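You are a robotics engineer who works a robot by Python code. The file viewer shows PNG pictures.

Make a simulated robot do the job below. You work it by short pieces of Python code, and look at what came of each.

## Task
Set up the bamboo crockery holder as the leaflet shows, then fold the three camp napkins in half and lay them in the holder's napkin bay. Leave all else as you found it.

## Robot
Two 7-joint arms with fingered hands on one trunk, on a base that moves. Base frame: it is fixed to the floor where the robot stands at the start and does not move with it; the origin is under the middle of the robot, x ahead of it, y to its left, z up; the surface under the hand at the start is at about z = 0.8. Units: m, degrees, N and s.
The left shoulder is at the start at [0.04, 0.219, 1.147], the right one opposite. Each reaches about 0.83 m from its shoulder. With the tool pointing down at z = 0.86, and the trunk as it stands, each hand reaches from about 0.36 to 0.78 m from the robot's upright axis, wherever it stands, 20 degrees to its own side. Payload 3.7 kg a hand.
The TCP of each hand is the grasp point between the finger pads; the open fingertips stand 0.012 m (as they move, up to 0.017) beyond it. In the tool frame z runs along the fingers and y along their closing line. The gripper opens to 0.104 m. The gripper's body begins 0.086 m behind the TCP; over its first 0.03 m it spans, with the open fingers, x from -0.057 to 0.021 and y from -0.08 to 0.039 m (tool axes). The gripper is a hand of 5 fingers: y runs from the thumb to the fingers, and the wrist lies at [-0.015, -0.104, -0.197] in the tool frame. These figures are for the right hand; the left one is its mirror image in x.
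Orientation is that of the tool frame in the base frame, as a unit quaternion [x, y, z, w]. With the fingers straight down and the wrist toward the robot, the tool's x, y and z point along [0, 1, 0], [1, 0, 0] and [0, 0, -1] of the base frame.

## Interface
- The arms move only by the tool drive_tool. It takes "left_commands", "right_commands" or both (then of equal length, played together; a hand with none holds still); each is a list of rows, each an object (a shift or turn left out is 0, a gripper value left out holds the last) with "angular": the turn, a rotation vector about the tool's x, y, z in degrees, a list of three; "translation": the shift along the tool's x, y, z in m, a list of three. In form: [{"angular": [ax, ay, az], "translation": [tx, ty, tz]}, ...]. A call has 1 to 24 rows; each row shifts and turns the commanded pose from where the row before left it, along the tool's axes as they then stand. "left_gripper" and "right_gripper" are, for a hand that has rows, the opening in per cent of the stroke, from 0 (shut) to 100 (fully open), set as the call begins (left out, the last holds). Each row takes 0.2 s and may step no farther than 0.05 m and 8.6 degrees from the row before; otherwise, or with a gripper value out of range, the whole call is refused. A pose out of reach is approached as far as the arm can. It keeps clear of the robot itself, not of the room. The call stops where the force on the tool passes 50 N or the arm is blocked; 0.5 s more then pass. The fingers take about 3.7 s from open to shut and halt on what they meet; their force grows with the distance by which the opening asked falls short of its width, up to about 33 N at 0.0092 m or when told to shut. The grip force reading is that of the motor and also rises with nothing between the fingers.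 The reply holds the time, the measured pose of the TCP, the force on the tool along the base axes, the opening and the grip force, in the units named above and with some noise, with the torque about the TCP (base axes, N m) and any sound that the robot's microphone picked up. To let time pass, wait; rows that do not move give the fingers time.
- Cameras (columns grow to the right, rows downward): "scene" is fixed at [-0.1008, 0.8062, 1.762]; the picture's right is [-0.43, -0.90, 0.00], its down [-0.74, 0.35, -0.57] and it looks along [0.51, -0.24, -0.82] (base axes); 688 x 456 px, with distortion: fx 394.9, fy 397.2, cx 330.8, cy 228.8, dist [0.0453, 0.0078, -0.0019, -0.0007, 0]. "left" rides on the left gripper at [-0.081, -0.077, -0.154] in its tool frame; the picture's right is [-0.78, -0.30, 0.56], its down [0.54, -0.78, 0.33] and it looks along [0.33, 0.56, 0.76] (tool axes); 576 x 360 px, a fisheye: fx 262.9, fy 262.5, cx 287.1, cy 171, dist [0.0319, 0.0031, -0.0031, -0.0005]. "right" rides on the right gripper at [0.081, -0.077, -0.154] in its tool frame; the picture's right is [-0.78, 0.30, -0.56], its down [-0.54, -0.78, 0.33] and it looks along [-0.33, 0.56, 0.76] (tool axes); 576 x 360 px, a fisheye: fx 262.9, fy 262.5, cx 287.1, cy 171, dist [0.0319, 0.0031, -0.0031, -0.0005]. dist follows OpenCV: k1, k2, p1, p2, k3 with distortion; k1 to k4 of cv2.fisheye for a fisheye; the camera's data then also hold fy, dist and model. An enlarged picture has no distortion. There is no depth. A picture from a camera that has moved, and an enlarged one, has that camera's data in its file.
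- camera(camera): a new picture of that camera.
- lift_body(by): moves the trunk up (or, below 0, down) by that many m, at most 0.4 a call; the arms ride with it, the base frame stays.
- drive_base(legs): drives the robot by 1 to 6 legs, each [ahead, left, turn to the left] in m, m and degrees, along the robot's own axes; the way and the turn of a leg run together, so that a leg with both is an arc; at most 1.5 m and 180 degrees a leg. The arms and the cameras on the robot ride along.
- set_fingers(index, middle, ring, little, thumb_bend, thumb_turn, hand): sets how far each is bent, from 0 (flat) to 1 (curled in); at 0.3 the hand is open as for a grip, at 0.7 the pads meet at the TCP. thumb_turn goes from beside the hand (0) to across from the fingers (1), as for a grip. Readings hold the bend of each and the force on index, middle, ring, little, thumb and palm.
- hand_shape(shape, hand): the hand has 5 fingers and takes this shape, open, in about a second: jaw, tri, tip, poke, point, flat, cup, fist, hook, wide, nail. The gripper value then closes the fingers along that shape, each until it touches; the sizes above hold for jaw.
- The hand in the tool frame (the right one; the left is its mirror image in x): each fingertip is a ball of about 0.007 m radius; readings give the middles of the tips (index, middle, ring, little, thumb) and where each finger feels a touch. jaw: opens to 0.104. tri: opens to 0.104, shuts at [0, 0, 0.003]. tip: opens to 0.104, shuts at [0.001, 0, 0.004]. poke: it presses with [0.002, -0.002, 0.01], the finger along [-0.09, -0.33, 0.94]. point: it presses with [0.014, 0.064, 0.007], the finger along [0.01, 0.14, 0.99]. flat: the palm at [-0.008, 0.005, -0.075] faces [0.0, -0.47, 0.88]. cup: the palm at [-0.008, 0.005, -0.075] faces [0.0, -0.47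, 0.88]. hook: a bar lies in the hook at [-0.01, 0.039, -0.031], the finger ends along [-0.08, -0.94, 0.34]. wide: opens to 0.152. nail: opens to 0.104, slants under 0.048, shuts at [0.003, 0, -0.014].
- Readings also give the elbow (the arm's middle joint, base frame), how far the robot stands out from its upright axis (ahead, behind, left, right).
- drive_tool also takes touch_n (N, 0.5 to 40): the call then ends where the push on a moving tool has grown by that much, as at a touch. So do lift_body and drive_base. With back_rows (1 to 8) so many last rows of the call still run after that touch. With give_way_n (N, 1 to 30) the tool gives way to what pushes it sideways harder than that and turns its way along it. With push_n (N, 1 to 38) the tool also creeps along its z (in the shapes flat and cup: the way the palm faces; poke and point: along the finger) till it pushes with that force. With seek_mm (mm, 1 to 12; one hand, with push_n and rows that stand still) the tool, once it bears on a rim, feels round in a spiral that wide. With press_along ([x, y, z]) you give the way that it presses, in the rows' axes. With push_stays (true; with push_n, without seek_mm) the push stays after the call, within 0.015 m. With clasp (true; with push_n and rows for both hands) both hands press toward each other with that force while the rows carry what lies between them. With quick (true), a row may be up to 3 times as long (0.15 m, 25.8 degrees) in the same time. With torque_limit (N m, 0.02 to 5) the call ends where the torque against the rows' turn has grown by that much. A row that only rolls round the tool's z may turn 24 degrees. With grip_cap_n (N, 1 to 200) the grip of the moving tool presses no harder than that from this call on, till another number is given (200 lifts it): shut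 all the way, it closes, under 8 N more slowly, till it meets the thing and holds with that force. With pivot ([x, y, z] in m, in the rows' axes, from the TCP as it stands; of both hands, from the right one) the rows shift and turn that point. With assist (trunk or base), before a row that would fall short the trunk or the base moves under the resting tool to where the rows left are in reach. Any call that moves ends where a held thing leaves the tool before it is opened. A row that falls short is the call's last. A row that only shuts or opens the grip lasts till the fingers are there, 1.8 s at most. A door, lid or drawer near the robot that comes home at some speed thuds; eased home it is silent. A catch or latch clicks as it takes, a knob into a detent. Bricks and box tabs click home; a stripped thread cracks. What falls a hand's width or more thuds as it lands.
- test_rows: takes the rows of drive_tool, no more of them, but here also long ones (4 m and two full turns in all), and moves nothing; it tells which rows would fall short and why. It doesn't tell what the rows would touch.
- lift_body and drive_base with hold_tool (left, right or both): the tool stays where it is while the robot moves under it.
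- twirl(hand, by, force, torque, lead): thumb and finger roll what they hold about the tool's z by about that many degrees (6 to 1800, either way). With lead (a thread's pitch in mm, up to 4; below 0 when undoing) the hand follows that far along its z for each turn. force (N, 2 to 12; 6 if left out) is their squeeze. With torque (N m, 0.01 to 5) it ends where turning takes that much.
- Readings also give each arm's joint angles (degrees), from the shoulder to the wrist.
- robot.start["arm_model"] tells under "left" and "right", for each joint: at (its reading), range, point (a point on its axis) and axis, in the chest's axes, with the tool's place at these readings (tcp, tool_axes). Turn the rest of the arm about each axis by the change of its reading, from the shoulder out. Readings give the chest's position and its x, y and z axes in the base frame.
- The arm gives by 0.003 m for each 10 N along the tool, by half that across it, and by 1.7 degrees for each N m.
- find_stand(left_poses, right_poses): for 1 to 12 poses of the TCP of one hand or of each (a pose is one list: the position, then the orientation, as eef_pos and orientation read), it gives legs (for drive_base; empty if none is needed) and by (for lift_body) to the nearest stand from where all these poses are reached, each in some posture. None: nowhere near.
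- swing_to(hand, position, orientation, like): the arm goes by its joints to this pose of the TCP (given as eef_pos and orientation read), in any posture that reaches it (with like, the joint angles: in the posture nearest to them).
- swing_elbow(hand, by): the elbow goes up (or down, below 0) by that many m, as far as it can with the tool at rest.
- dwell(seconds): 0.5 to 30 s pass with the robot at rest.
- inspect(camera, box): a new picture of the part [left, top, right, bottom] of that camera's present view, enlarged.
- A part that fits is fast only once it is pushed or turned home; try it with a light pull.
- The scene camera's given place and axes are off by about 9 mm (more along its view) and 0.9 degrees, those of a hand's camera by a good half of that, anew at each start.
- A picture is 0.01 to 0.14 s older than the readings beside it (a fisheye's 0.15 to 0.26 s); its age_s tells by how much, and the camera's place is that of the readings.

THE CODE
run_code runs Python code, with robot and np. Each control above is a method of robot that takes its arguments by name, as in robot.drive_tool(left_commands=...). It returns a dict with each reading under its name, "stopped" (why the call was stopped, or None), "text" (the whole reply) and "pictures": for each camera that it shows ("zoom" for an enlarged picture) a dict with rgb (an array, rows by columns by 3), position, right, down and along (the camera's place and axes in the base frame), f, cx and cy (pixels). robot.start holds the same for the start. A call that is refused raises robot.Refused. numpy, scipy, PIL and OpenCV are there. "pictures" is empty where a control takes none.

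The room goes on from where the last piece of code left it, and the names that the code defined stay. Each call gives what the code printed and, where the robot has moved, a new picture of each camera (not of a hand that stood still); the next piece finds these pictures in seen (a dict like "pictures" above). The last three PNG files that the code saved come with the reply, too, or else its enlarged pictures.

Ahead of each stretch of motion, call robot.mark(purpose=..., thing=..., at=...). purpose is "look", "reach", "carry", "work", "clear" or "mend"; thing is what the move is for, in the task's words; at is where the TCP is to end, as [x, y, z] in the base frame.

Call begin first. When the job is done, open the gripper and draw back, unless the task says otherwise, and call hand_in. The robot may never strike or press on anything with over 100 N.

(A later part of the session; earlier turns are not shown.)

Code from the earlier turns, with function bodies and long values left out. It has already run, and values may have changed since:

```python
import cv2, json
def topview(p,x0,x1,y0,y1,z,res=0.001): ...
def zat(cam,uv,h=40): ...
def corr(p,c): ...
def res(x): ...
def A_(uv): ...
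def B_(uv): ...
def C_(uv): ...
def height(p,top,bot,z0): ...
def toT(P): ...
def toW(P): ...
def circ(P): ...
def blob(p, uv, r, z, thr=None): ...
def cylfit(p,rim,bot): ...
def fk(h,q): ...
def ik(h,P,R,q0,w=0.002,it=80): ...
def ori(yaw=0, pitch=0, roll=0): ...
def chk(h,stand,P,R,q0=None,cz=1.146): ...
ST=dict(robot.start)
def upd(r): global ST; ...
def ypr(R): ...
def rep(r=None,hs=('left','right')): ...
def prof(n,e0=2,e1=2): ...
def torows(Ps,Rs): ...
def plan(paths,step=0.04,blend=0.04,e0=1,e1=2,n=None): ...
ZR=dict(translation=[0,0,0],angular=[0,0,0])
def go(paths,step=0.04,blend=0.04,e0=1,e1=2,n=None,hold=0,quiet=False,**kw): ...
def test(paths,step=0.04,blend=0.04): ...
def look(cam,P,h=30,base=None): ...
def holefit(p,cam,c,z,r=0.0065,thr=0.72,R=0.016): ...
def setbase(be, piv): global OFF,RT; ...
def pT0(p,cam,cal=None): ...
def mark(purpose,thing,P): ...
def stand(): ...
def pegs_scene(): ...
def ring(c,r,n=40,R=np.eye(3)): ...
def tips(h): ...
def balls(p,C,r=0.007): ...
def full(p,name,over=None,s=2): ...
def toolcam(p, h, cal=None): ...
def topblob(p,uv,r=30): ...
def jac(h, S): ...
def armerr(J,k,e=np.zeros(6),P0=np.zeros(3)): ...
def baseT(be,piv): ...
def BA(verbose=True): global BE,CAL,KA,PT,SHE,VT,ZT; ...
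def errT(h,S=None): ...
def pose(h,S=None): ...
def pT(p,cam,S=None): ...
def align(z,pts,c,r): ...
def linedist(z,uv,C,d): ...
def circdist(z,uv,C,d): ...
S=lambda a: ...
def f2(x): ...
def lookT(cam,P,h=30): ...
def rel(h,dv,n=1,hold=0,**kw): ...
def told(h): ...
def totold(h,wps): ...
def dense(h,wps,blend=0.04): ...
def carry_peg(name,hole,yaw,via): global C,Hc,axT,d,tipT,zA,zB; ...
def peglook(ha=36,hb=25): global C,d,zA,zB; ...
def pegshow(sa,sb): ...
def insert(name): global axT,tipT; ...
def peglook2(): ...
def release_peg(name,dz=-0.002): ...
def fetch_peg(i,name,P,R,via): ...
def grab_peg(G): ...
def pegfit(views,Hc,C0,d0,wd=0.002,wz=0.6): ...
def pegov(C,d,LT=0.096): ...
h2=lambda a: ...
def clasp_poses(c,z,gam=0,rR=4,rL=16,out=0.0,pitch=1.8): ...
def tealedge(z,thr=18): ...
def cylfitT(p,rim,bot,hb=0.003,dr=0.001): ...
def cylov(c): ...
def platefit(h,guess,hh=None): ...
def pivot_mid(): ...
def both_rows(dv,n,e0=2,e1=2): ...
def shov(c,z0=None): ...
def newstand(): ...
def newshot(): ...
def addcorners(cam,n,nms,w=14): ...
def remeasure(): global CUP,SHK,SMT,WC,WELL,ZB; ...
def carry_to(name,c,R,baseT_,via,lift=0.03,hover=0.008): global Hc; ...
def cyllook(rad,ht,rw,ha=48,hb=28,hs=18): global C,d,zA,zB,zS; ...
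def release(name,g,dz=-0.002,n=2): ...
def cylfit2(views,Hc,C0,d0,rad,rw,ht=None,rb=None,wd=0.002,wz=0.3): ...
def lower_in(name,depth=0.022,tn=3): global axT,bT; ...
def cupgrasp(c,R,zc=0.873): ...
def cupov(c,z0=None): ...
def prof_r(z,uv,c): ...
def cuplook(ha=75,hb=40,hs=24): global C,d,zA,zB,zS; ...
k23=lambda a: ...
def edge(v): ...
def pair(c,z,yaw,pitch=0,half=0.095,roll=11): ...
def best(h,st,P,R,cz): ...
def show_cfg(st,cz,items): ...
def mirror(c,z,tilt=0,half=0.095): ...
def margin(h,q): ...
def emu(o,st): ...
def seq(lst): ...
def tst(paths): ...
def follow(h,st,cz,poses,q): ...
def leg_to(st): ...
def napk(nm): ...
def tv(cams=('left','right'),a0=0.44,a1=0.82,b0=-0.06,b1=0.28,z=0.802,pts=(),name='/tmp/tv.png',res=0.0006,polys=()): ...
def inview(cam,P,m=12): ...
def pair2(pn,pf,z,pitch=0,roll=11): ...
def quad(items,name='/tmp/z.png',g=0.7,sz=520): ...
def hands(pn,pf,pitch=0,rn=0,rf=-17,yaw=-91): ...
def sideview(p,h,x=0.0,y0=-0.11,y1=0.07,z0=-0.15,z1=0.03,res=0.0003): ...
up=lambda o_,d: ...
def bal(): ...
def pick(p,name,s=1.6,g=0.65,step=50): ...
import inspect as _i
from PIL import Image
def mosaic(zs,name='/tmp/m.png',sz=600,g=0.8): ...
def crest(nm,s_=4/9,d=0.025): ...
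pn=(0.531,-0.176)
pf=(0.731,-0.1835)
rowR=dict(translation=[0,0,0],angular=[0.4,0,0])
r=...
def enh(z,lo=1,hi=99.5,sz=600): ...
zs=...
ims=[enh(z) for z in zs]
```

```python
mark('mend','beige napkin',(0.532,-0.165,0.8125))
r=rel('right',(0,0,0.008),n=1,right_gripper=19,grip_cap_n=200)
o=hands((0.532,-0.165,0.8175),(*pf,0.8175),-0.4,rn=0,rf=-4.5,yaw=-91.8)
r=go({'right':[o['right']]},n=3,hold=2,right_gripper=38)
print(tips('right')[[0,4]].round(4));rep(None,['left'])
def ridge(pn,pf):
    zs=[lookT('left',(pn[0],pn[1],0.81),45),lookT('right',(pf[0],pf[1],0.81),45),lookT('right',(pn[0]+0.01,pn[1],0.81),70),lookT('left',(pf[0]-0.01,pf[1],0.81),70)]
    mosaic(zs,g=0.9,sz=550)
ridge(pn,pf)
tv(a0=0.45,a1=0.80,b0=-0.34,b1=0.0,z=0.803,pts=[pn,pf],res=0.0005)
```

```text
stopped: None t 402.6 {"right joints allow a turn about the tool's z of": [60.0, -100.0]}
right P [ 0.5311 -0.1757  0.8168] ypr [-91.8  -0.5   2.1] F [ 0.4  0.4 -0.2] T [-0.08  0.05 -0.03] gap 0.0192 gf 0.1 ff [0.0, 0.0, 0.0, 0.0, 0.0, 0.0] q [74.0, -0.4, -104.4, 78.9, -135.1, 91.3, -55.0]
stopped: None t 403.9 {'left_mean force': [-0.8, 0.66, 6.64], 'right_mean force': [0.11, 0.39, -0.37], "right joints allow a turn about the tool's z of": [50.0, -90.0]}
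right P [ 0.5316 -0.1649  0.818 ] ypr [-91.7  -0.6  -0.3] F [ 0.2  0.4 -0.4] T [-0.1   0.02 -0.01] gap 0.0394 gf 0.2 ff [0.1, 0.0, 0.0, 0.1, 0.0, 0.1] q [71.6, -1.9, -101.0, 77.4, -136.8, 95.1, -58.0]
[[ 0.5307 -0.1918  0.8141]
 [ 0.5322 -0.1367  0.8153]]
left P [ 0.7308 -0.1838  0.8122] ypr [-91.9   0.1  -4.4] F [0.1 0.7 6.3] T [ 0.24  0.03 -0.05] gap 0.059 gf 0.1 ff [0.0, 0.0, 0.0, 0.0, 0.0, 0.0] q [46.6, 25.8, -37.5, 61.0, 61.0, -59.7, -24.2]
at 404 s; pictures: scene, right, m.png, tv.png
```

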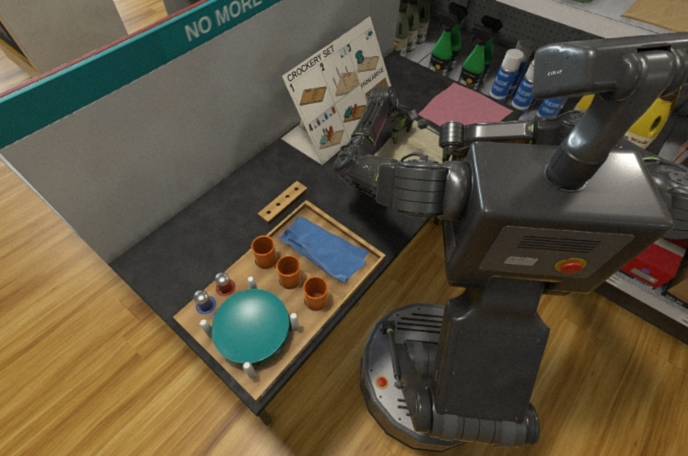

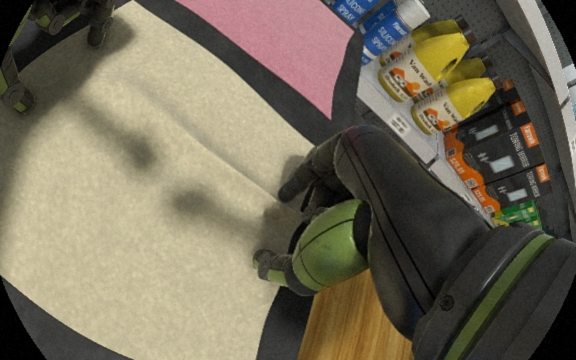

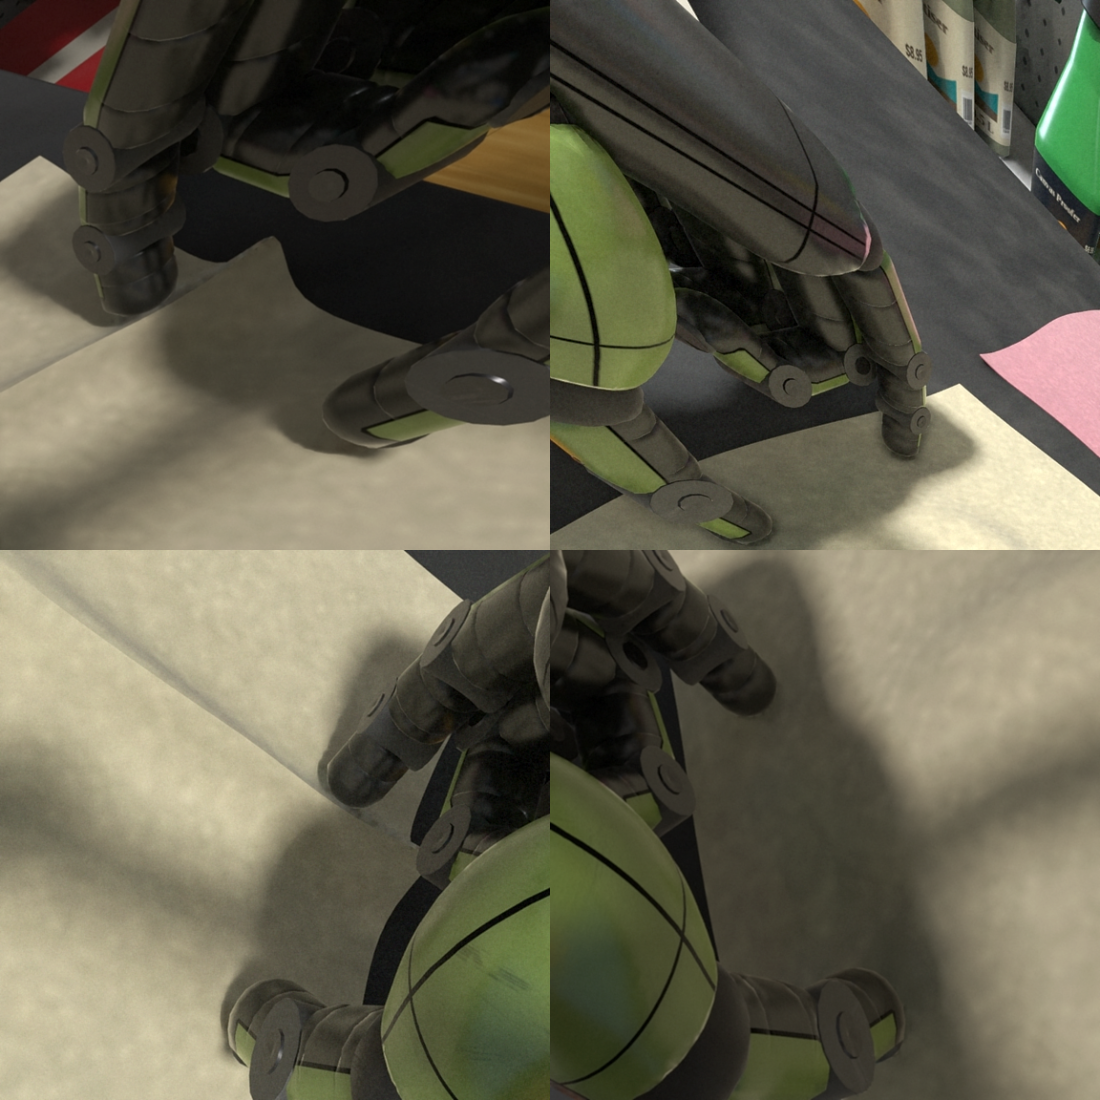

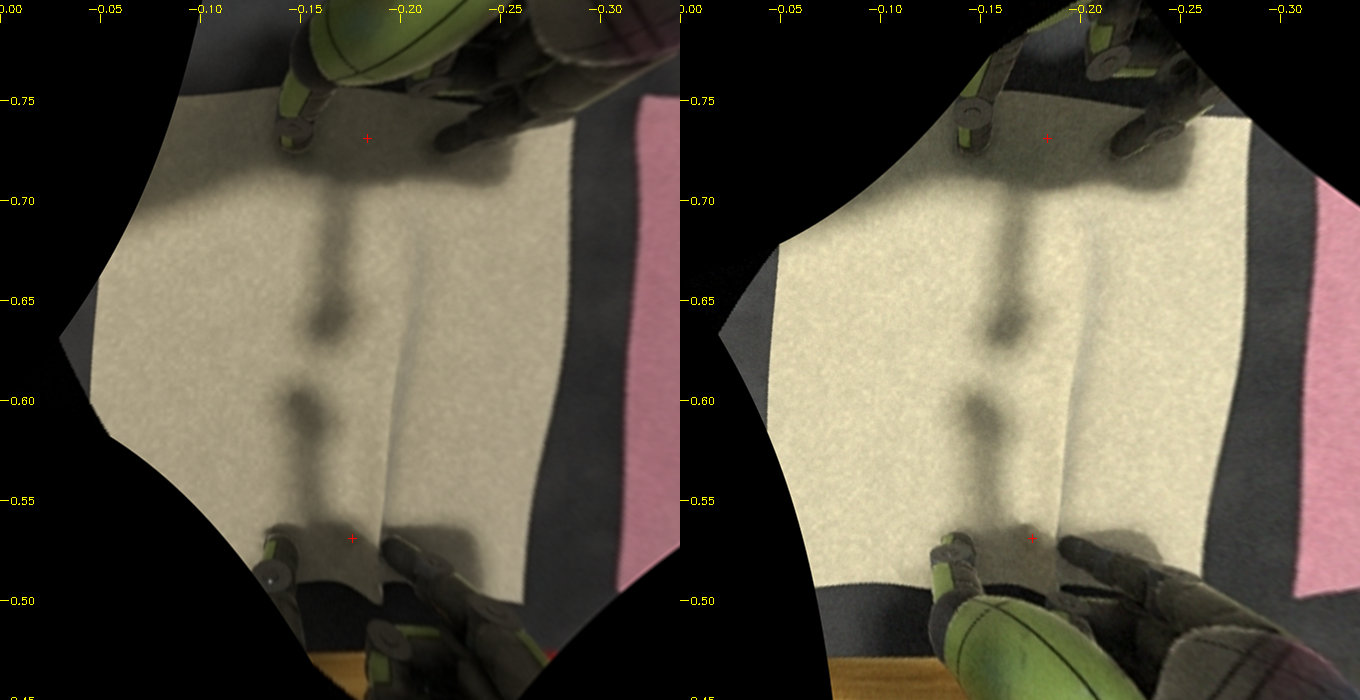

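```python
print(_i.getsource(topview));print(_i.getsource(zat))
from scipy import ndimage as ndi
def stereo(P,hpL,hpR,a0,a1,b0,b1,zs,res=0.0003,wa=0.02,wb=0.002,pics=None):
    L,Rr=pics or (lookT('left',P,hpL),lookT('right',P,hpR));S=[]
    for z in zs:
        A=[topview(p,a0,a1,b0,b1,z,res).astype(np.float32).mean(2) for p in (L,Rr)]
        A=[ndi.gaussian_filter(x,1.2)-ndi.gaussian_filter(x,8) for x in A]
        f=lambda x:ndi.gaussian_filter(x,(wa/res/2,wb/res/2))
        S.append(f(A[0]*A[1])/np.sqrt(f(A[0]**2)*f(A[1]**2)+1e-9))
    return np.array(S),(L,Rr)
zs_=np.arange(0.795,0.832,0.0005)
S,pp=stereo((0.58,-0.18,0.805),70,80,0.545,0.625,-0.24,-0.12,zs_)
import matplotlib;matplotlib.use('Agg');import matplotlib.pyplot as plt
fig,ax=plt.subplots(3,1,figsize=(11,10))
for x,a in zip(ax,(0.56,0.585,0.61)):
    x.imshow(S[:,int((0.625-a)/0.0003),:],extent=(-0.12,-0.24,zs_[0],zs_[-1]),origin='lower',vmin=0,vmax=0.8);x.set_title(str(a))
plt.tight_layout();plt.savefig('/tmp/p.png');plt.close()
```

```text
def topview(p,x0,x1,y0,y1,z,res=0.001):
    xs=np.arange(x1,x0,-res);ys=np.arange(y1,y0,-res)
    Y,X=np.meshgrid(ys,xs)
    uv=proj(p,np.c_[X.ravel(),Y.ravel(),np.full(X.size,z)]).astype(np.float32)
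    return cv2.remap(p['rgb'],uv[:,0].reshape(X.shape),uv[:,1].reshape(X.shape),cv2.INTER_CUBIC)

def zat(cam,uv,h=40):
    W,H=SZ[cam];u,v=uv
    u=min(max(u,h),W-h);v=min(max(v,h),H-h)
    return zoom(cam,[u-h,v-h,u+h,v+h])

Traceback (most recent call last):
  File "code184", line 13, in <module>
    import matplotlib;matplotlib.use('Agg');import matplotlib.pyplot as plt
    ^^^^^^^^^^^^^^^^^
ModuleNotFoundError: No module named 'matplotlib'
at 404 s; pictures: 1105_zoom.png, 1107_zoom.png
```

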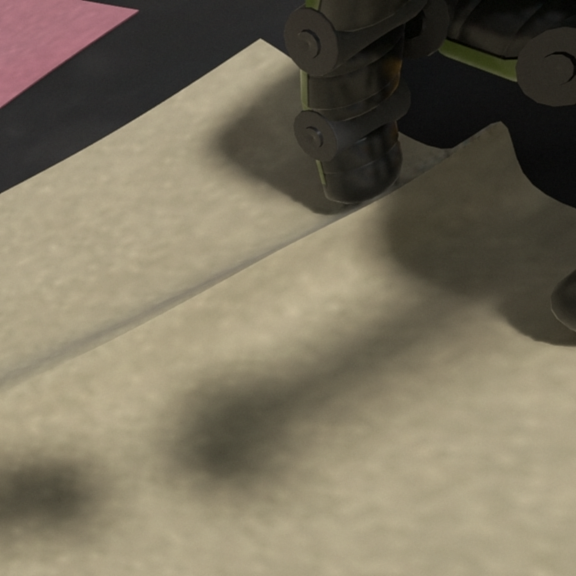

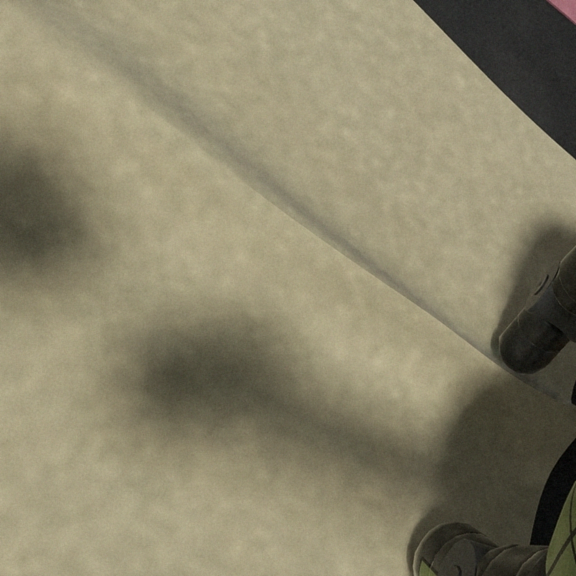

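```python
def stereo(pics,a0,a1,b0,b1,zs,db=0,res=0.0003,wa=0.02,wb=0.002):
    S=[]
    for z in zs:
        A=[topview(p,a0,a1,b0+d,b1+d,z,res).astype(np.float32).mean(2) for p,d in zip(pics,(db/2,-db/2))]
        m=min(x.shape[1] for x in A);A=[x[:,:m] for x in A]
        A=[ndi.gaussian_filter(x,1.3)-ndi.gaussian_filter(x,(6,6)) for x in A]
        A=[x-ndi.gaussian_filter1d(x,15,axis=0) for x in A]
        f=lambda x:ndi.gaussian_filter(x,(wa/res/2,wb/res/2))
        S.append(f(A[0]*A[1])/np.sqrt(f(A[0]**2)*f(A[1]**2)+1e-9))
    return np.array(S)
zs_=np.arange(0.79,0.83,0.0007)
sc=[]
for db in np.arange(-0.004,0.0041,0.0005):
    S=stereo(pp,0.55,0.60,-0.245,-0.215,zs_,db,wb=0.01);m=S.mean((1,2));sc.append((round(db,4),round(float(m.max()),2),round(zs_[m.argmax()],4)))
print(sc)
db=max(sc,key=lambda t:t[1])[0]
def prof(pp,a0,a1,b0,b1,As,db,name='/tmp/p.png'):
    zs_=np.arange(0.79,0.835,0.0003);S=stereo(pp,a0,a1,b0,b1,zs_,db,wa=0.016,wb=0.003);out=[]
    for a in As:
        im=(np.clip(S[::-1,int((a1-a)/0.0003),:]/0.8,0,1)*255).astype(np.uint8);im=cv2.applyColorMap(cv2.resize(im,None,fx=2.5,fy=2.5),cv2.COLORMAP_VIRIDIS)[:,:,::-1].copy()
        for b in np.arange(np.ceil(b0/.01)*.01,b1,.01): x=int((b1-b)/0.0003*2.5);cv2.line(im,(x,0),(x,8),(255,255,255),1);cv2.putText(im,'%.2f'%b,(x-20,22),0,0.4,(255,255,255),1)
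        for z in (0.80,0.81,0.82,0.83): y=int((zs_[-1]-z)/0.0003*2.5);cv2.line(im,(0,y),(8,y),(255,255,255),1);cv2.putText(im,'%.2f'%z,(10,y+4),0,0.4,(255,255,255),1)
        out.append(im)
    Image.fromarray(np.vstack(out)).save(name)
prof(pp,0.545,0.625,-0.245,-0.125,(0.56,0.585,0.61),db)
```

```text
[(np.float64(-0.004), 0.1, np.float64(0.8117)), (np.float64(-0.0035), 0.1, np.float64(0.7921)), (np.float64(-0.003), 0.25, np.float64(0.7928)), (np.float64(-0.0025), 0.46, np.float64(0.7928)), (np.float64(-0.002), 0.68, np.float64(0.7928)), (np.float64(-0.0015), 0.83, np.float64(0.7935)), (np.float64(-0.001), 0.87, np.float64(0.7928)), (np.float64(-0.0005), 0.77, np.float64(0.7928)), (np.float64(0.0), 0.58, np.float64(0.7928)), (np.float64(0.0005), 0.34, np.float64(0.7928)), (np.float64(0.001), 0.2, np.float64(0.8292)), (np.float64(0.0015), 0.09, np.float64(0.818)), (np.float64(0.002), 0.07, np.float64(0.8201)), (np.float64(0.0025), 0.12, np.float64(0.8271)), (np.float64(0.003), 0.19, np.float64(0.8271)), (np.float64(0.0035), 0.21, np.float64(0.8264)), (np.float64(0.004), 0.19, np.float64(0.8257))]
at 404 s; pictures: p.png
```

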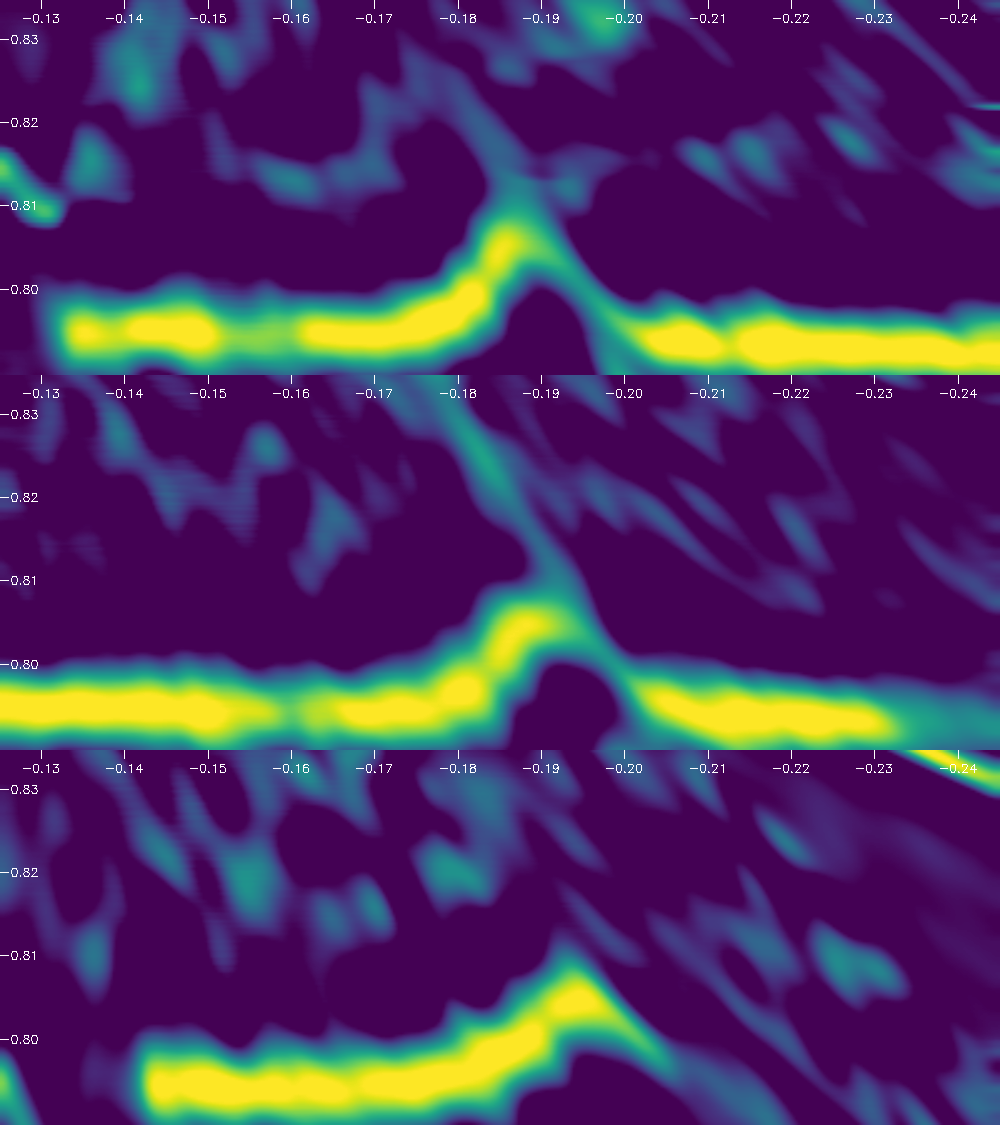

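```python
def tz(h,dv): return (pose(h)[1].T@np.array(dv,float)).tolist()
r=upd(robot.drive_tool(right_commands=[dict(translation=[0,0,0.004],angular=[0,0,0])]+[ZR]*4,push_n=4,right_gripper=38));rep(r,['right']);bal()
n=5
r=upd(robot.drive_tool(right_commands=[dict(translation=[0,0.0128/n,0],angular=[0,0,0])]*n+[ZR],left_commands=[dict(translation=[0,0.004/2,0],angular=[0,0,0])]*2+[ZR]*4,push_n=4,grip_cap_n=200,right_gripper=62,left_gripper=65));rep(r);bal()
tv(a0=0.45,a1=0.80,b0=-0.34,b1=0.0,z=0.803,pts=[pn,pf],res=0.0005)
```

```text
stopped: None t 405.2 {'left_mean force': [0.9, -0.67, 5.58], 'right_mean force': [-1.27, 0.05, 4.61], 'right_touch': [[0.0021, 0.0293, 0.0122], None, None, None, None], "right joints allow a turn about the tool's z of": [50.0, -90.0]}
right P [ 0.5314 -0.1654  0.8128] ypr [-92.   -0.3  -0.2] F [-1.6  0.8  4.5] T [-0.2   0.02 -0.06] gap 0.0406 gf 0.1 ff [3.8, 0.0, 0.1, 0.0, 0.1, 0.0] q [71.1, -2.3, -101.6, 76.7, -137.2, 94.7, -57.6]
left Fz 4.3 load at b+0.014 [[0.7295, -0.2226, 0.8098], [0.7305, -0.1462, 0.8089]] None [0.46, 0.93, 0.95, 0.96, 0.47, 1.0]
right Fz 4.9 load at b-0.016 [[0.5304, -0.1923, 0.8091], [0.5321, -0.1372, 0.8099]] [[0.0021, 0.0293, 0.0122], None, None, None, None] [0.55, 0.93, 0.95, 0.96, 0.54, 1.0]
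stopped: None t 406.9 {"left joints allow a turn about the tool's z of": [30.0, -120.0], "right joints allow a turn about the tool's z of": [50.0, -90.0]}
left P [ 0.7306 -0.1859  0.8126] ypr [-91.7   0.1  -4.4] F [-0.   0.4  3. ] T [ 0.17  0.02 -0.03] gap 0.0394 gf 2.6 ff [0.0, 0.0, 0.0, 0.0, 0.1, 0.0] q [47.1, 25.3, -37.6, 60.2, 60.8, -59.7, -24.3]
right P [ 0.5326 -0.1756  0.8131] ypr [-91.7  -0.3  -0. ] F [0.6 0.6 0.9] T [-0.13  0.07 -0.03] gap 0.0504 gf 0.1 ff [0.1, 0.1, 0.0, 0.1, 0.0, 0.1] q [71.5, -1.4, -101.6, 75.9, -137.2, 93.3, -58.9]
left Fz 2.4 load at b+0.023 [[0.729, -0.2072, 0.8098], [0.7309, -0.1578, 0.8095]] None [0.6, 0.97, 0.99, 1.0, 0.54, 1.0]
right Fz 1.3 load at b-0.004 [[0.5314, -0.2101, 0.8083], [0.5343, -0.1416, 0.81]] None [0.48, 0.94, 0.96, 0.97, 0.54, 1.0]
at 408 s; pictures: scene, right, left, tv.png
```

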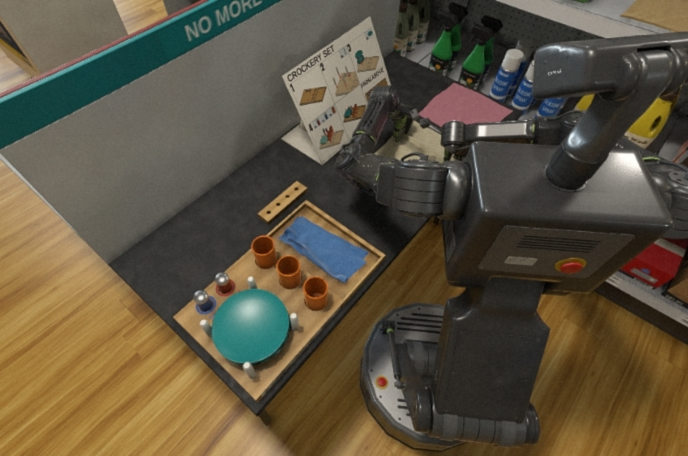

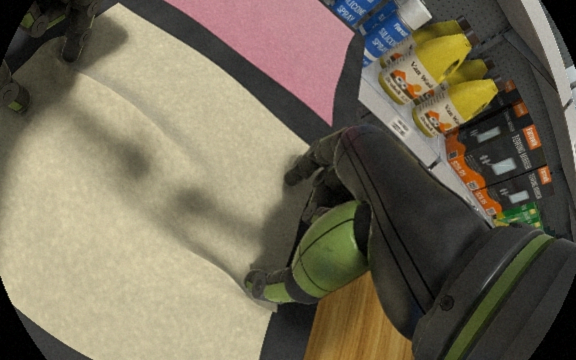

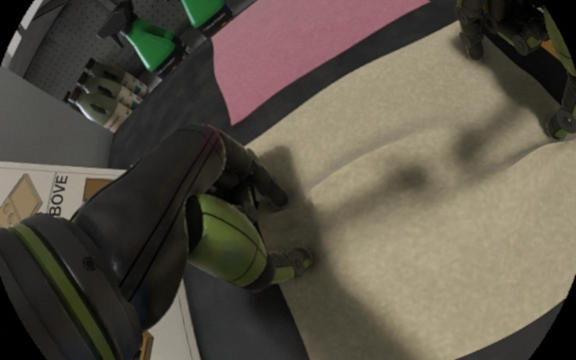

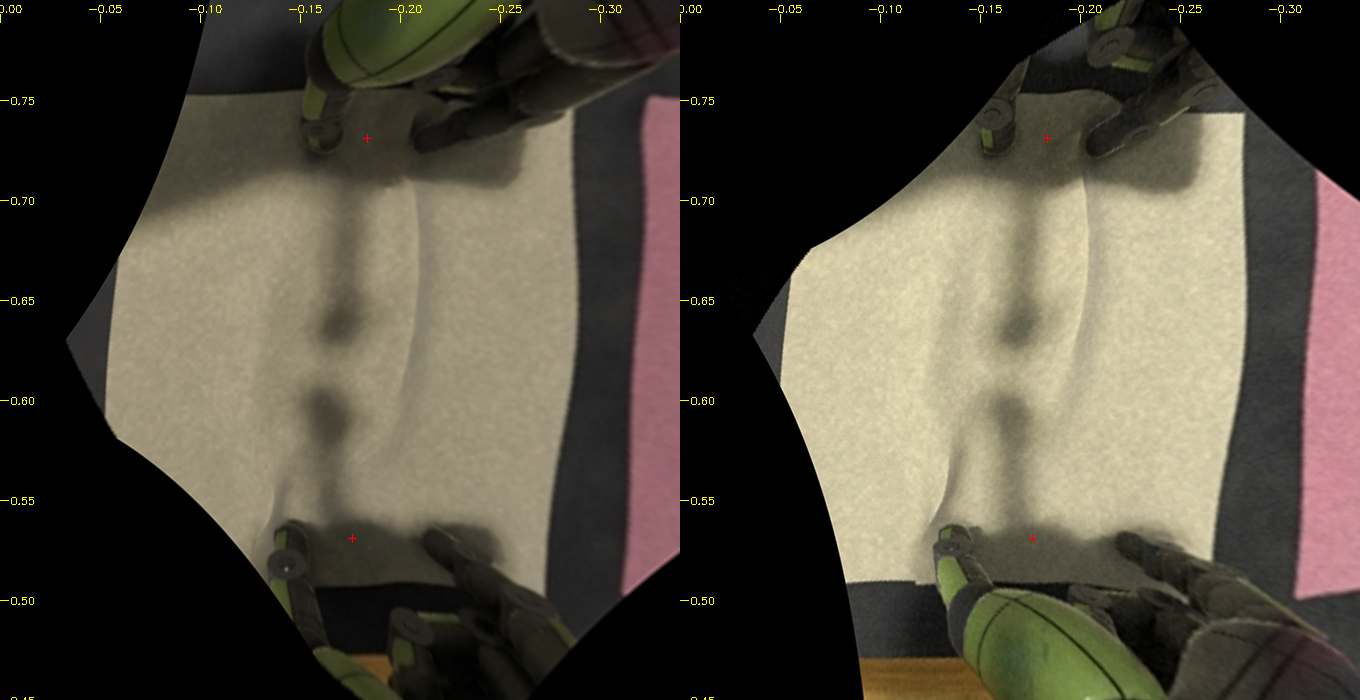

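```python
print(r['text'][:60]);print([k for k in r if k not in robot.start])
r=upd(robot.drive_tool(right_commands=[dict(translation=[0,0,-0.012],angular=[0,0,0])],left_commands=[dict(translation=[0,0,-0.012],angular=[0,0,0])]));rep(r)
o=hands((0.53,-0.16,0.865),(0.731,-0.165,0.865),-0.3,rn=1,rf=-4.5,yaw=-91.8)
r=go(seq([o]),n=3,left_gripper=45,right_gripper=45)
tv(a0=0.45,a1=0.80,b0=-0.34,b1=0.0,z=0.803,pts=[pn,pf],res=0.0005)
```

```text
time_s: 406.9
left_eef_pos: [0.7401, 0.1425, 0.8117]
left_or
["left joints allow a turn about the tool's z of", "right joints allow a turn about the tool's z of"]
stopped: None t 408.8 {"left joints allow a turn about the tool's z of": [30.0, -120.0], "right joints allow a turn about the tool's z of": [50.0, -90.0]}
left P [ 0.7314 -0.1871  0.8234] ypr [-91.7   0.1  -4.4] F [ 0.2 -0.7  0.6] T [ 0.12  0.01 -0.03] gap 0.0614 gf 0.0 ff [0.0, 0.0, 0.1, 0.0, 0.1, 0.1] q [47.6, 25.9, -37.4, 61.8, 60.7, -61.0, -23.2]
right P [ 0.532  -0.178   0.8227] ypr [-91.7  -0.6  -0.2] F [ 0.2  0.5 -0.4] T [-0.11  0.01 -0.01] gap 0.0626 gf 0.1 ff [0.0, 0.0, 0.0, 0.0, 0.0, 0.0] q [72.6, -0.9, -100.9, 77.2, -136.2, 94.3, -59.2]
Traceback (most recent call last):
  File "code187", line 4, in <module>
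    r=go(seq([o]),n=3,left_gripper=45,right_gripper=45)
  File "code14", line 51, in go
    c=plan(paths,step,blend,e0,e1,n)
  File "code14", line 46, in plan
    u=np.clip(prof(n,e0,e1)*Lh,0,Lh)
              ~~~~^^^^^^^^^
TypeError: prof() missing 4 required positional arguments: 'b0', 'b1', 'As', and 'db'
at 409 s; pictures: scene, right, left
```

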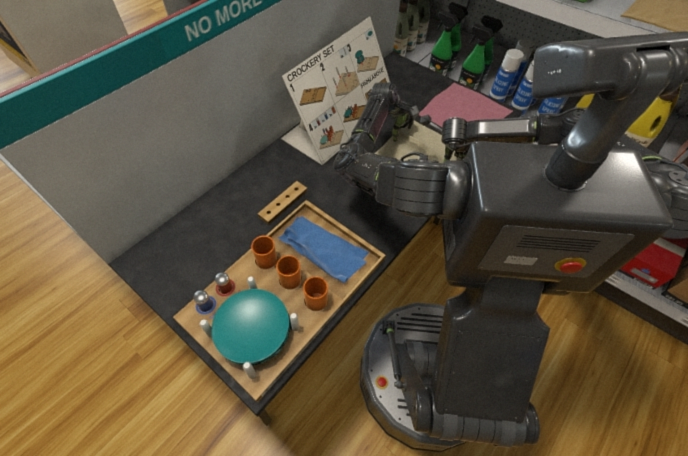

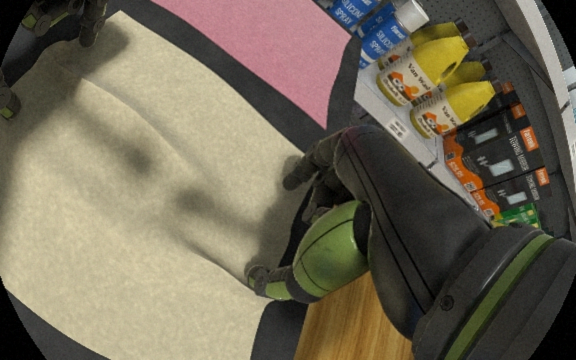

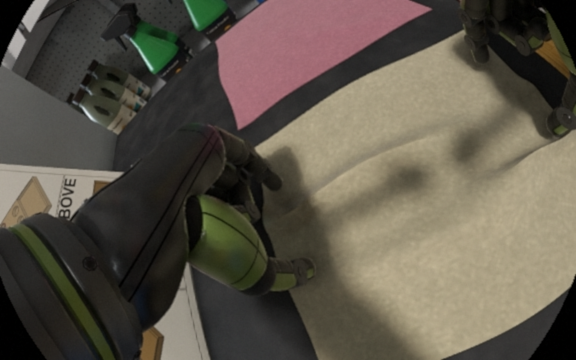

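```python
hprof=prof
def prof(n,e0=2,e1=2):
    v=np.ones(n)
    for i in range(min(e0,n)): v[i]=min(v[i],(i+1)/(e0+1))
    for i in range(min(e1,n)): v[n-1-i]=min(v[n-1-i],(i+1)/(e1+1))
    return np.r_[0,np.cumsum(v)]/v.sum()
o=hands((0.53,-0.15,0.875),(0.731,-0.155,0.875),-0.3,rn=1,rf=-4.5,yaw=-91.8)
r=go(seq([o]),n=3,left_gripper=45,right_gripper=45)
tv(a0=0.45,a1=0.80,b0=-0.34,b1=0.0,z=0.803,pts=[pn,pf],res=0.0005)
```

```text
stopped: None t 410.0 {"left joints allow a turn about the tool's z of": [50.0, -140.0], "right joints allow a turn about the tool's z of": [80.0, -100.0]}
left P [ 0.731  -0.1548  0.8742] ypr [-91.8  -0.2  -4.7] F [ 0.3 -0.6  0.6] T [ 0.11  0.02 -0.03] gap 0.0403 gf 0.0 ff [0.0, 0.0, 0.0, 0.1, 0.1, 0.0] q [46.4, 32.7, -35.3, 75.2, 62.0, -68.3, -16.4]
right P [ 0.5296 -0.1501  0.8739] ypr [-91.8  -0.6   0.8] F [ 0.2  0.  -0.4] T [-0.05  0.02  0.  ] gap 0.0439 gf 0.1 ff [0.1, 0.1, 0.0, 0.0, 0.1, 0.1] q [76.8, -0.8, -97.8, 85.9, -132.8, 101.7, -55.6]
at 410 s; pictures: scene, right, left, tv.png
```

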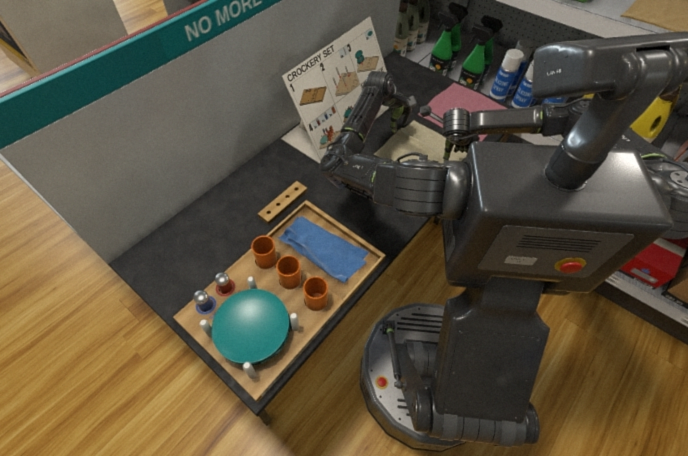

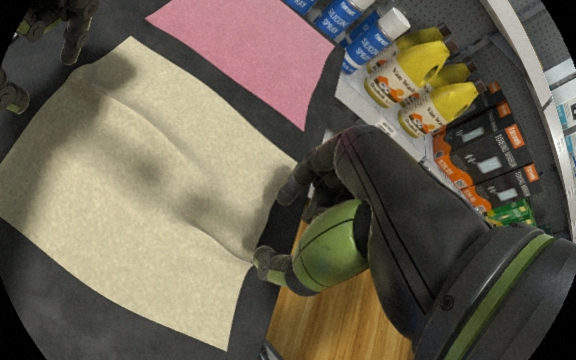

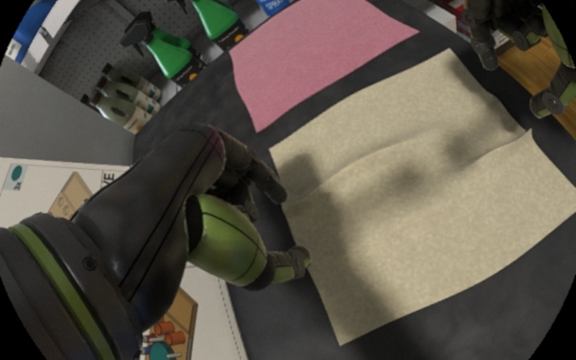

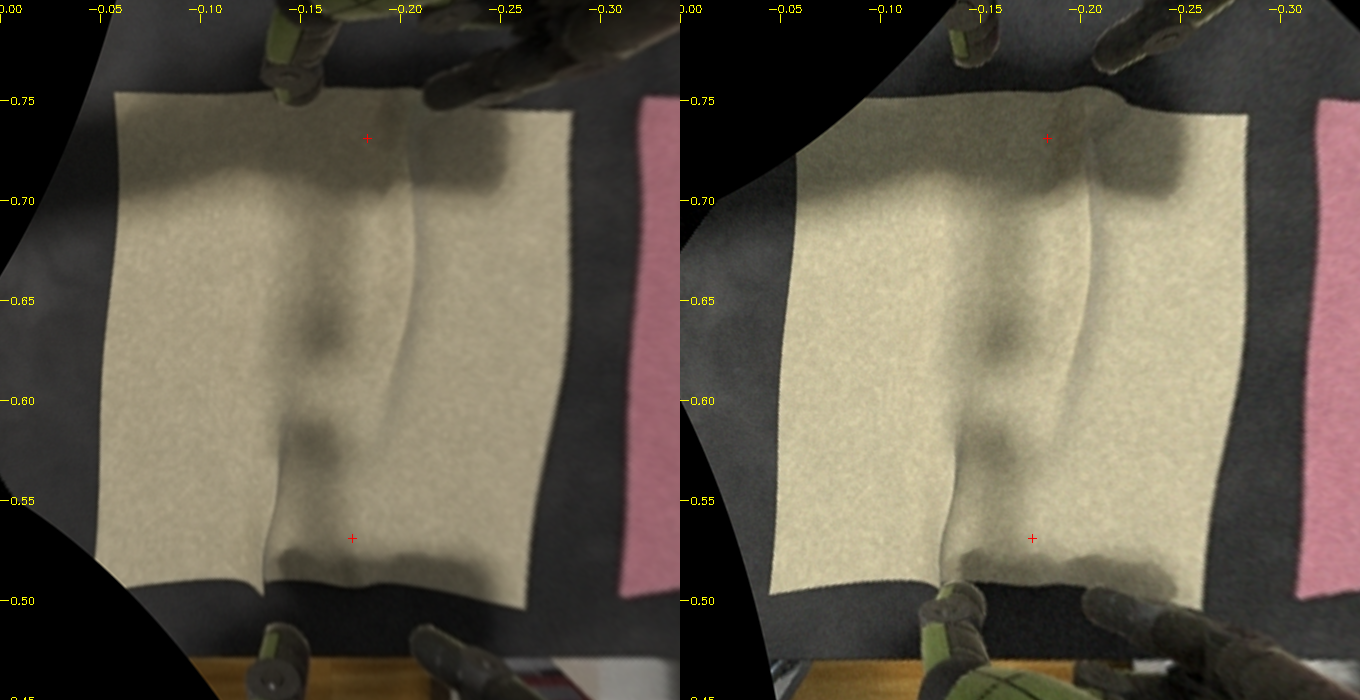

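```python
mark('mend','beige napkin',(0.535,-0.045,0.8125))
oA=hands((0.533,-0.10,0.85),(0.728,-0.11,0.85),-3,rn=2,rf=-5,yaw=-91.8)
oB=hands((0.533,-0.078,0.8155),(0.728,-0.088,0.8155),-3,rn=2,rf=-5,yaw=-91.8)
print([(o_[0]+np.array([[0,.007,.004],[0,-.007,.004]])@o_[1].T).round(4) for o_ in oB.values()])
test(seq([oA,oB]))
```

```text
[array([[ 0.5329, -0.0848,  0.8111],
       [ 0.5334, -0.0708,  0.8119]]), array([[ 0.7274, -0.0948,  0.8112],
       [ 0.7279, -0.0808,  0.8119]])]
4 every row is in reach
left fingertips at the last pose, as now bent (base frame): [[0.707, 0.204, 0.81], [0.708, 0.236, 0.862], [0.721, 0.245, 0.87], [0.732, 0.251, 0.875], [0.685, 0.257, 0.815]]
right fingertips at the last pose, as now bent (base frame): [[0.524, 0.13, 0.812], [0.502, 0.155, 0.864], [0.485, 0.15, 0.872], [0.474, 0.146, 0.878], [0.5, 0.185, 0.816]]
at 410 s; pictures: scene
```

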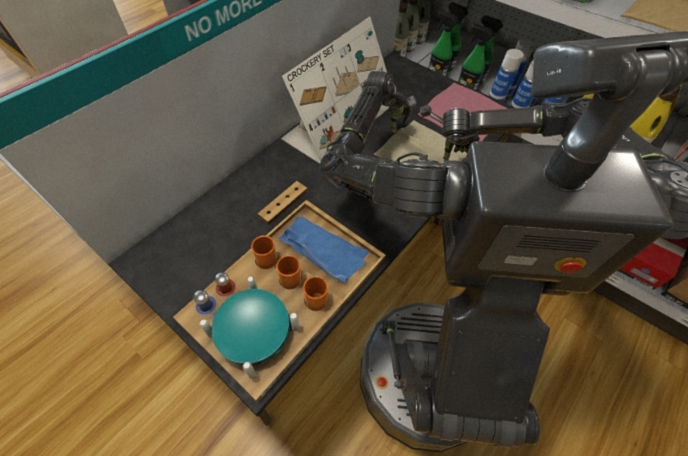

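```python
oA=hands((0.533,-0.10,0.852),(0.728,-0.11,0.852),-5,rn=2,rf=-5,yaw=-91.8)
oB=hands((0.533,-0.078,0.8155),(0.728,-0.088,0.8155),-5,rn=2,rf=-5,yaw=-91.8)
r=go(seq([oA,oB]),n=9,left_gripper=0,right_gripper=0,quiet=True);print(r['stopped'])
dz={h:dict(translation=tz(h,(0,0,-0.002)),angular=[0,0,0]) for h in ('left','right')}
mv=lambda h,d,n:[dict(translation=tz(h,np.array(d)/n),angular=[0,0,0])]*n
r=upd(robot.drive_tool(left_commands=[dz['left']]+[ZR]*4+mv('left',(0,0.038,0),6),right_commands=[dz['right']]+[ZR]*4+mv('right',(0,0.038,0),6),push_n=3));rep(r)
tv(a0=0.45,a1=0.80,b0=-0.34,b1=0.02,z=0.803,res=0.0005)
```

```text
None
stopped: None t 415.2 {"left joints allow a turn about the tool's z of": [90.0, -110.0], "right joints allow a turn about the tool's z of": [40.0, -150.0]}
left P [ 0.727  -0.0489  0.8068] ypr [-91.8  -5.1  -4.7] F [ 0.4 -0.5  0.5] T [ 0.09  0.03 -0.04] gap 0.0 gf 33.6 ff [0.0, 0.1, 0.0, 0.0, 0.0, 0.0] q [30.2, 44.5, -32.7, 87.7, 64.2, -64.5, -16.4]
right P [ 0.5339 -0.0392  0.8075] ypr [-91.7  -4.6   2.1] F [ 0.2  0.1 -0.4] T [-0.05  0.01 -0.02] gap 0.0007 gf 32.9 ff [0.0, 0.0, 0.0, 0.1, 0.0, 0.0] q [63.9, -10.4, -99.3, 83.1, -139.6, 103.7, -46.8]
at 415 s; pictures: scene, right, left, tv.png
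```

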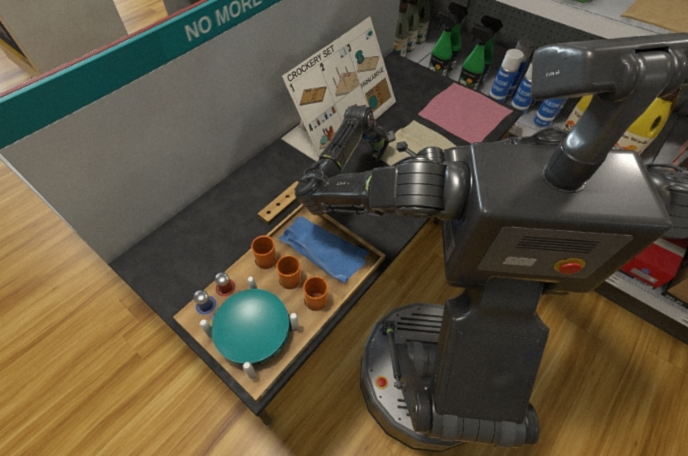

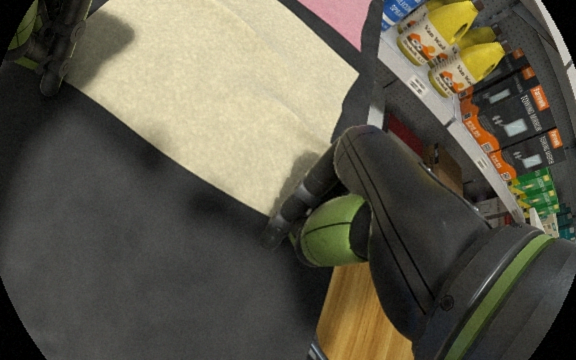

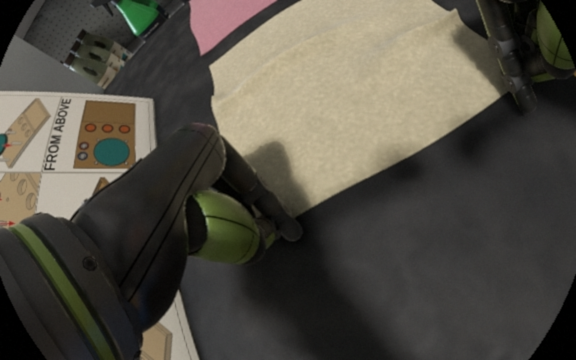

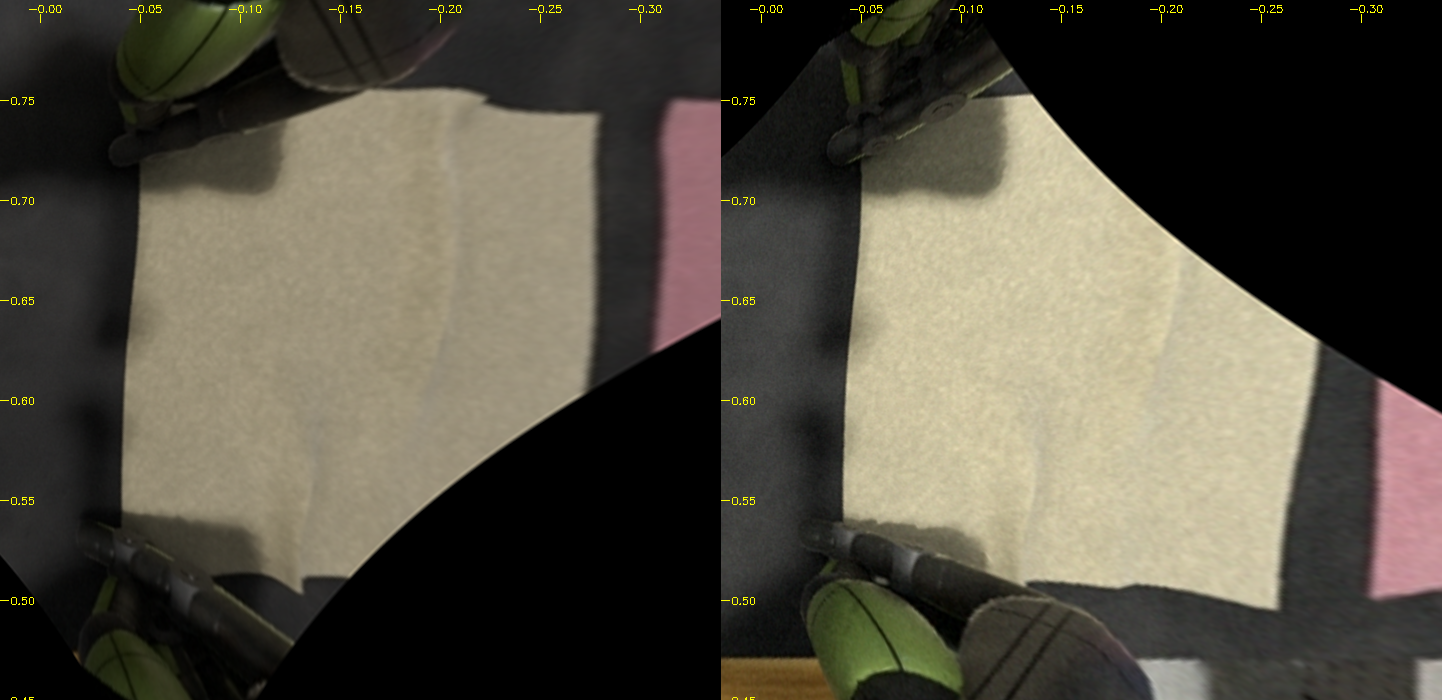

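```python
for h in ('left','right'): print(h,ST[h+'_bend'],np.array(ST[h+'_fingertips']).round(4).tolist(),tips(h)[[0,4]].round(4).tolist())
quad([('left',(0.534,-0.04,0.81),50),('right',(0.727,-0.05,0.81),50)],g=0.6,sz=550)
```

```text
left [0.8, 0.98, 1.0, 1.0, 0.8, 1.0] [[-0.0068, -0.0241, -0.0117], [0.0089, -0.0021, -0.0561], [0.0261, -0.0047, -0.0638], [0.0369, -0.0057, -0.0684], [0.0064, 0.0121, -0.0056]] [[0.7219, -0.0258, 0.8211], [0.7335, -0.0616, 0.8108]]
right [0.78, 1.0, 1.0, 1.0, 0.79, 1.0] [[0.0065, -0.0167, -0.0068], [-0.0088, -0.0013, -0.057], [-0.0249, -0.0048, -0.0652], [-0.0374, -0.0054, -0.0704], [-0.0065, 0.011, -0.0056]] [[0.5406, -0.0233, 0.8159], [0.5269, -0.0503, 0.812]]
at 415 s; pictures: z.png
```

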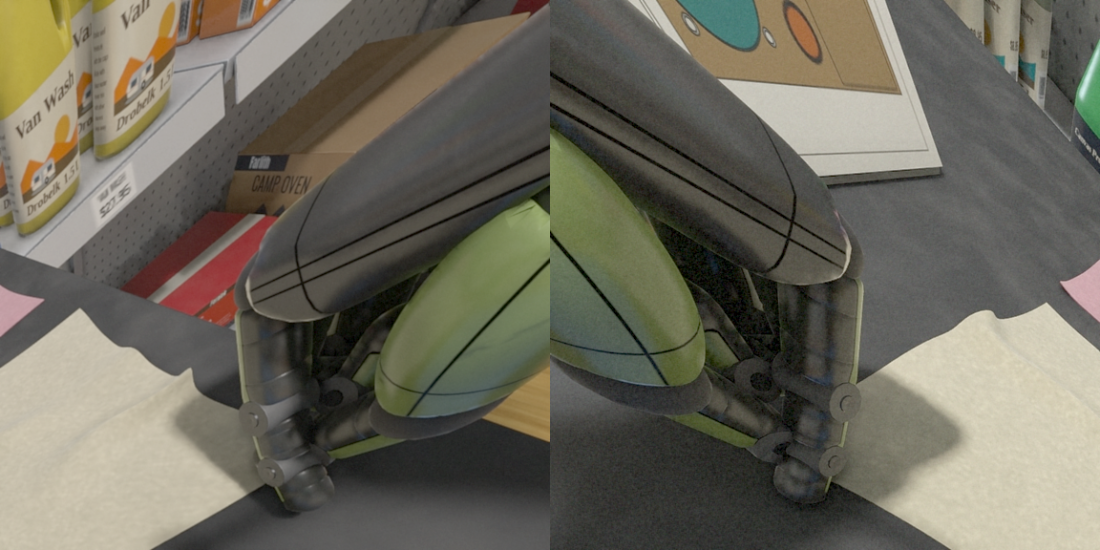

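```python
oU=hands((0.533,-0.045,0.826),(0.728,-0.055,0.826),-5,rn=2,rf=-5,yaw=-91.8)
r=go(seq([oU]),n=1,quiet=True)
oA=hands((0.533,-0.066,0.828),(0.728,-0.076,0.828),-3,rn=2,rf=-5,yaw=-91.8)
oB=hands((0.533,-0.076,0.8165),(0.728,-0.086,0.8165),-3,rn=2,rf=-5,yaw=-91.8)
r=go(seq([oA]),n=5,left_gripper=14,right_gripper=14)
ok=all(tips(h)[0][1]<tips(h)[4][1]-0.012 for h in ('left','right'));print(ok,[tips(h)[[0,4]].round(4).tolist() for h in ('left','right')])
if ok:
    r=go(seq([oB]),n=2,quiet=True)
    dz={h:dict(translation=tz(h,(0,0,-0.003)),angular=[0,0,0]) for h in ('left','right')}
    r=upd(robot.drive_tool(left_commands=[dz['left']]+[ZR]*3+mv('left',(0,0.038,0),6),right_commands=[dz['right']]+[ZR]*3+mv('right',(0,0.038,0),6),push_n=3));rep(r)
    print([tips(h)[[0,4]].round(4).tolist() for h in ('left','right')])
tv(a0=0.45,a1=0.80,b0=-0.34,b1=0.02,z=0.803,res=0.0005)
```

```text
stopped: None t 417.5 {"left joints allow a turn about the tool's z of": [80.0, -110.0], "right joints allow a turn about the tool's z of": [50.0, -120.0]}
left P [ 0.7276 -0.0756  0.8272] ypr [-91.7  -3.   -5.5] F [ 0.5 -0.4  0.7] T [ 0.11  0.04 -0.04] gap 0.0187 gf 0.0 ff [0.0, 0.0, 0.0, 0.1, 0.0, 0.0] q [34.0, 42.0, -32.7, 85.6, 64.8, -65.9, -16.4]
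right P [ 0.534  -0.0659  0.8284] ypr [-91.8  -2.8   1.8] F [-0.   0.4 -0.4] T [-0.09  0.01 -0.01] gap 0.0163 gf 0.1 ff [0.0, 0.0, 0.0, 0.0, 0.0, 0.1] q [67.2, -8.4, -98.3, 84.6, -138.2, 104.9, -48.8]
True [[[0.7256, -0.0908, 0.8218], [0.7284, -0.0591, 0.826]], [[0.5343, -0.0815, 0.8249], [0.5338, -0.0501, 0.8269]]]
stopped: None t 420.9 {'right_touch': [[0.003, 0.0157, 0.0117], None, None, None, None], "left joints allow a turn about the tool's z of": [100.0, -110.0], "right joints allow a turn about the tool's z of": [40.0, -130.0]}
left P [ 0.728  -0.0483  0.8138] ypr [-91.8  -2.9  -4.8] F [ 0.4 -1.2  1.6] T [ 0.06  0.07 -0.05] gap 0.0149 gf 0.1 ff [0.0, 0.1, 0.0, 0.0, 0.0, 0.0] q [28.9, 45.5, -31.2, 89.1, 65.6, -63.1, -17.1]
right P [ 0.5326 -0.0381  0.8137] ypr [-92.   -2.8   2. ] F [ 0.1 -0.4  1.7] T [-0.11  0.01  0.  ] gap 0.0156 gf 0.1 ff [0.9, 0.0, 0.0, 0.0, 0.0, 0.1] q [65.0, -11.4, -100.4, 83.5, -139.0, 105.2, -45.5]
[[[0.7272, -0.0629, 0.8092], [0.7281, -0.0333, 0.8118]], [[0.533, -0.0516, 0.809], [0.5329, -0.0235, 0.8115]]]
at 421 s; pictures: scene, right, left, tv.png
```

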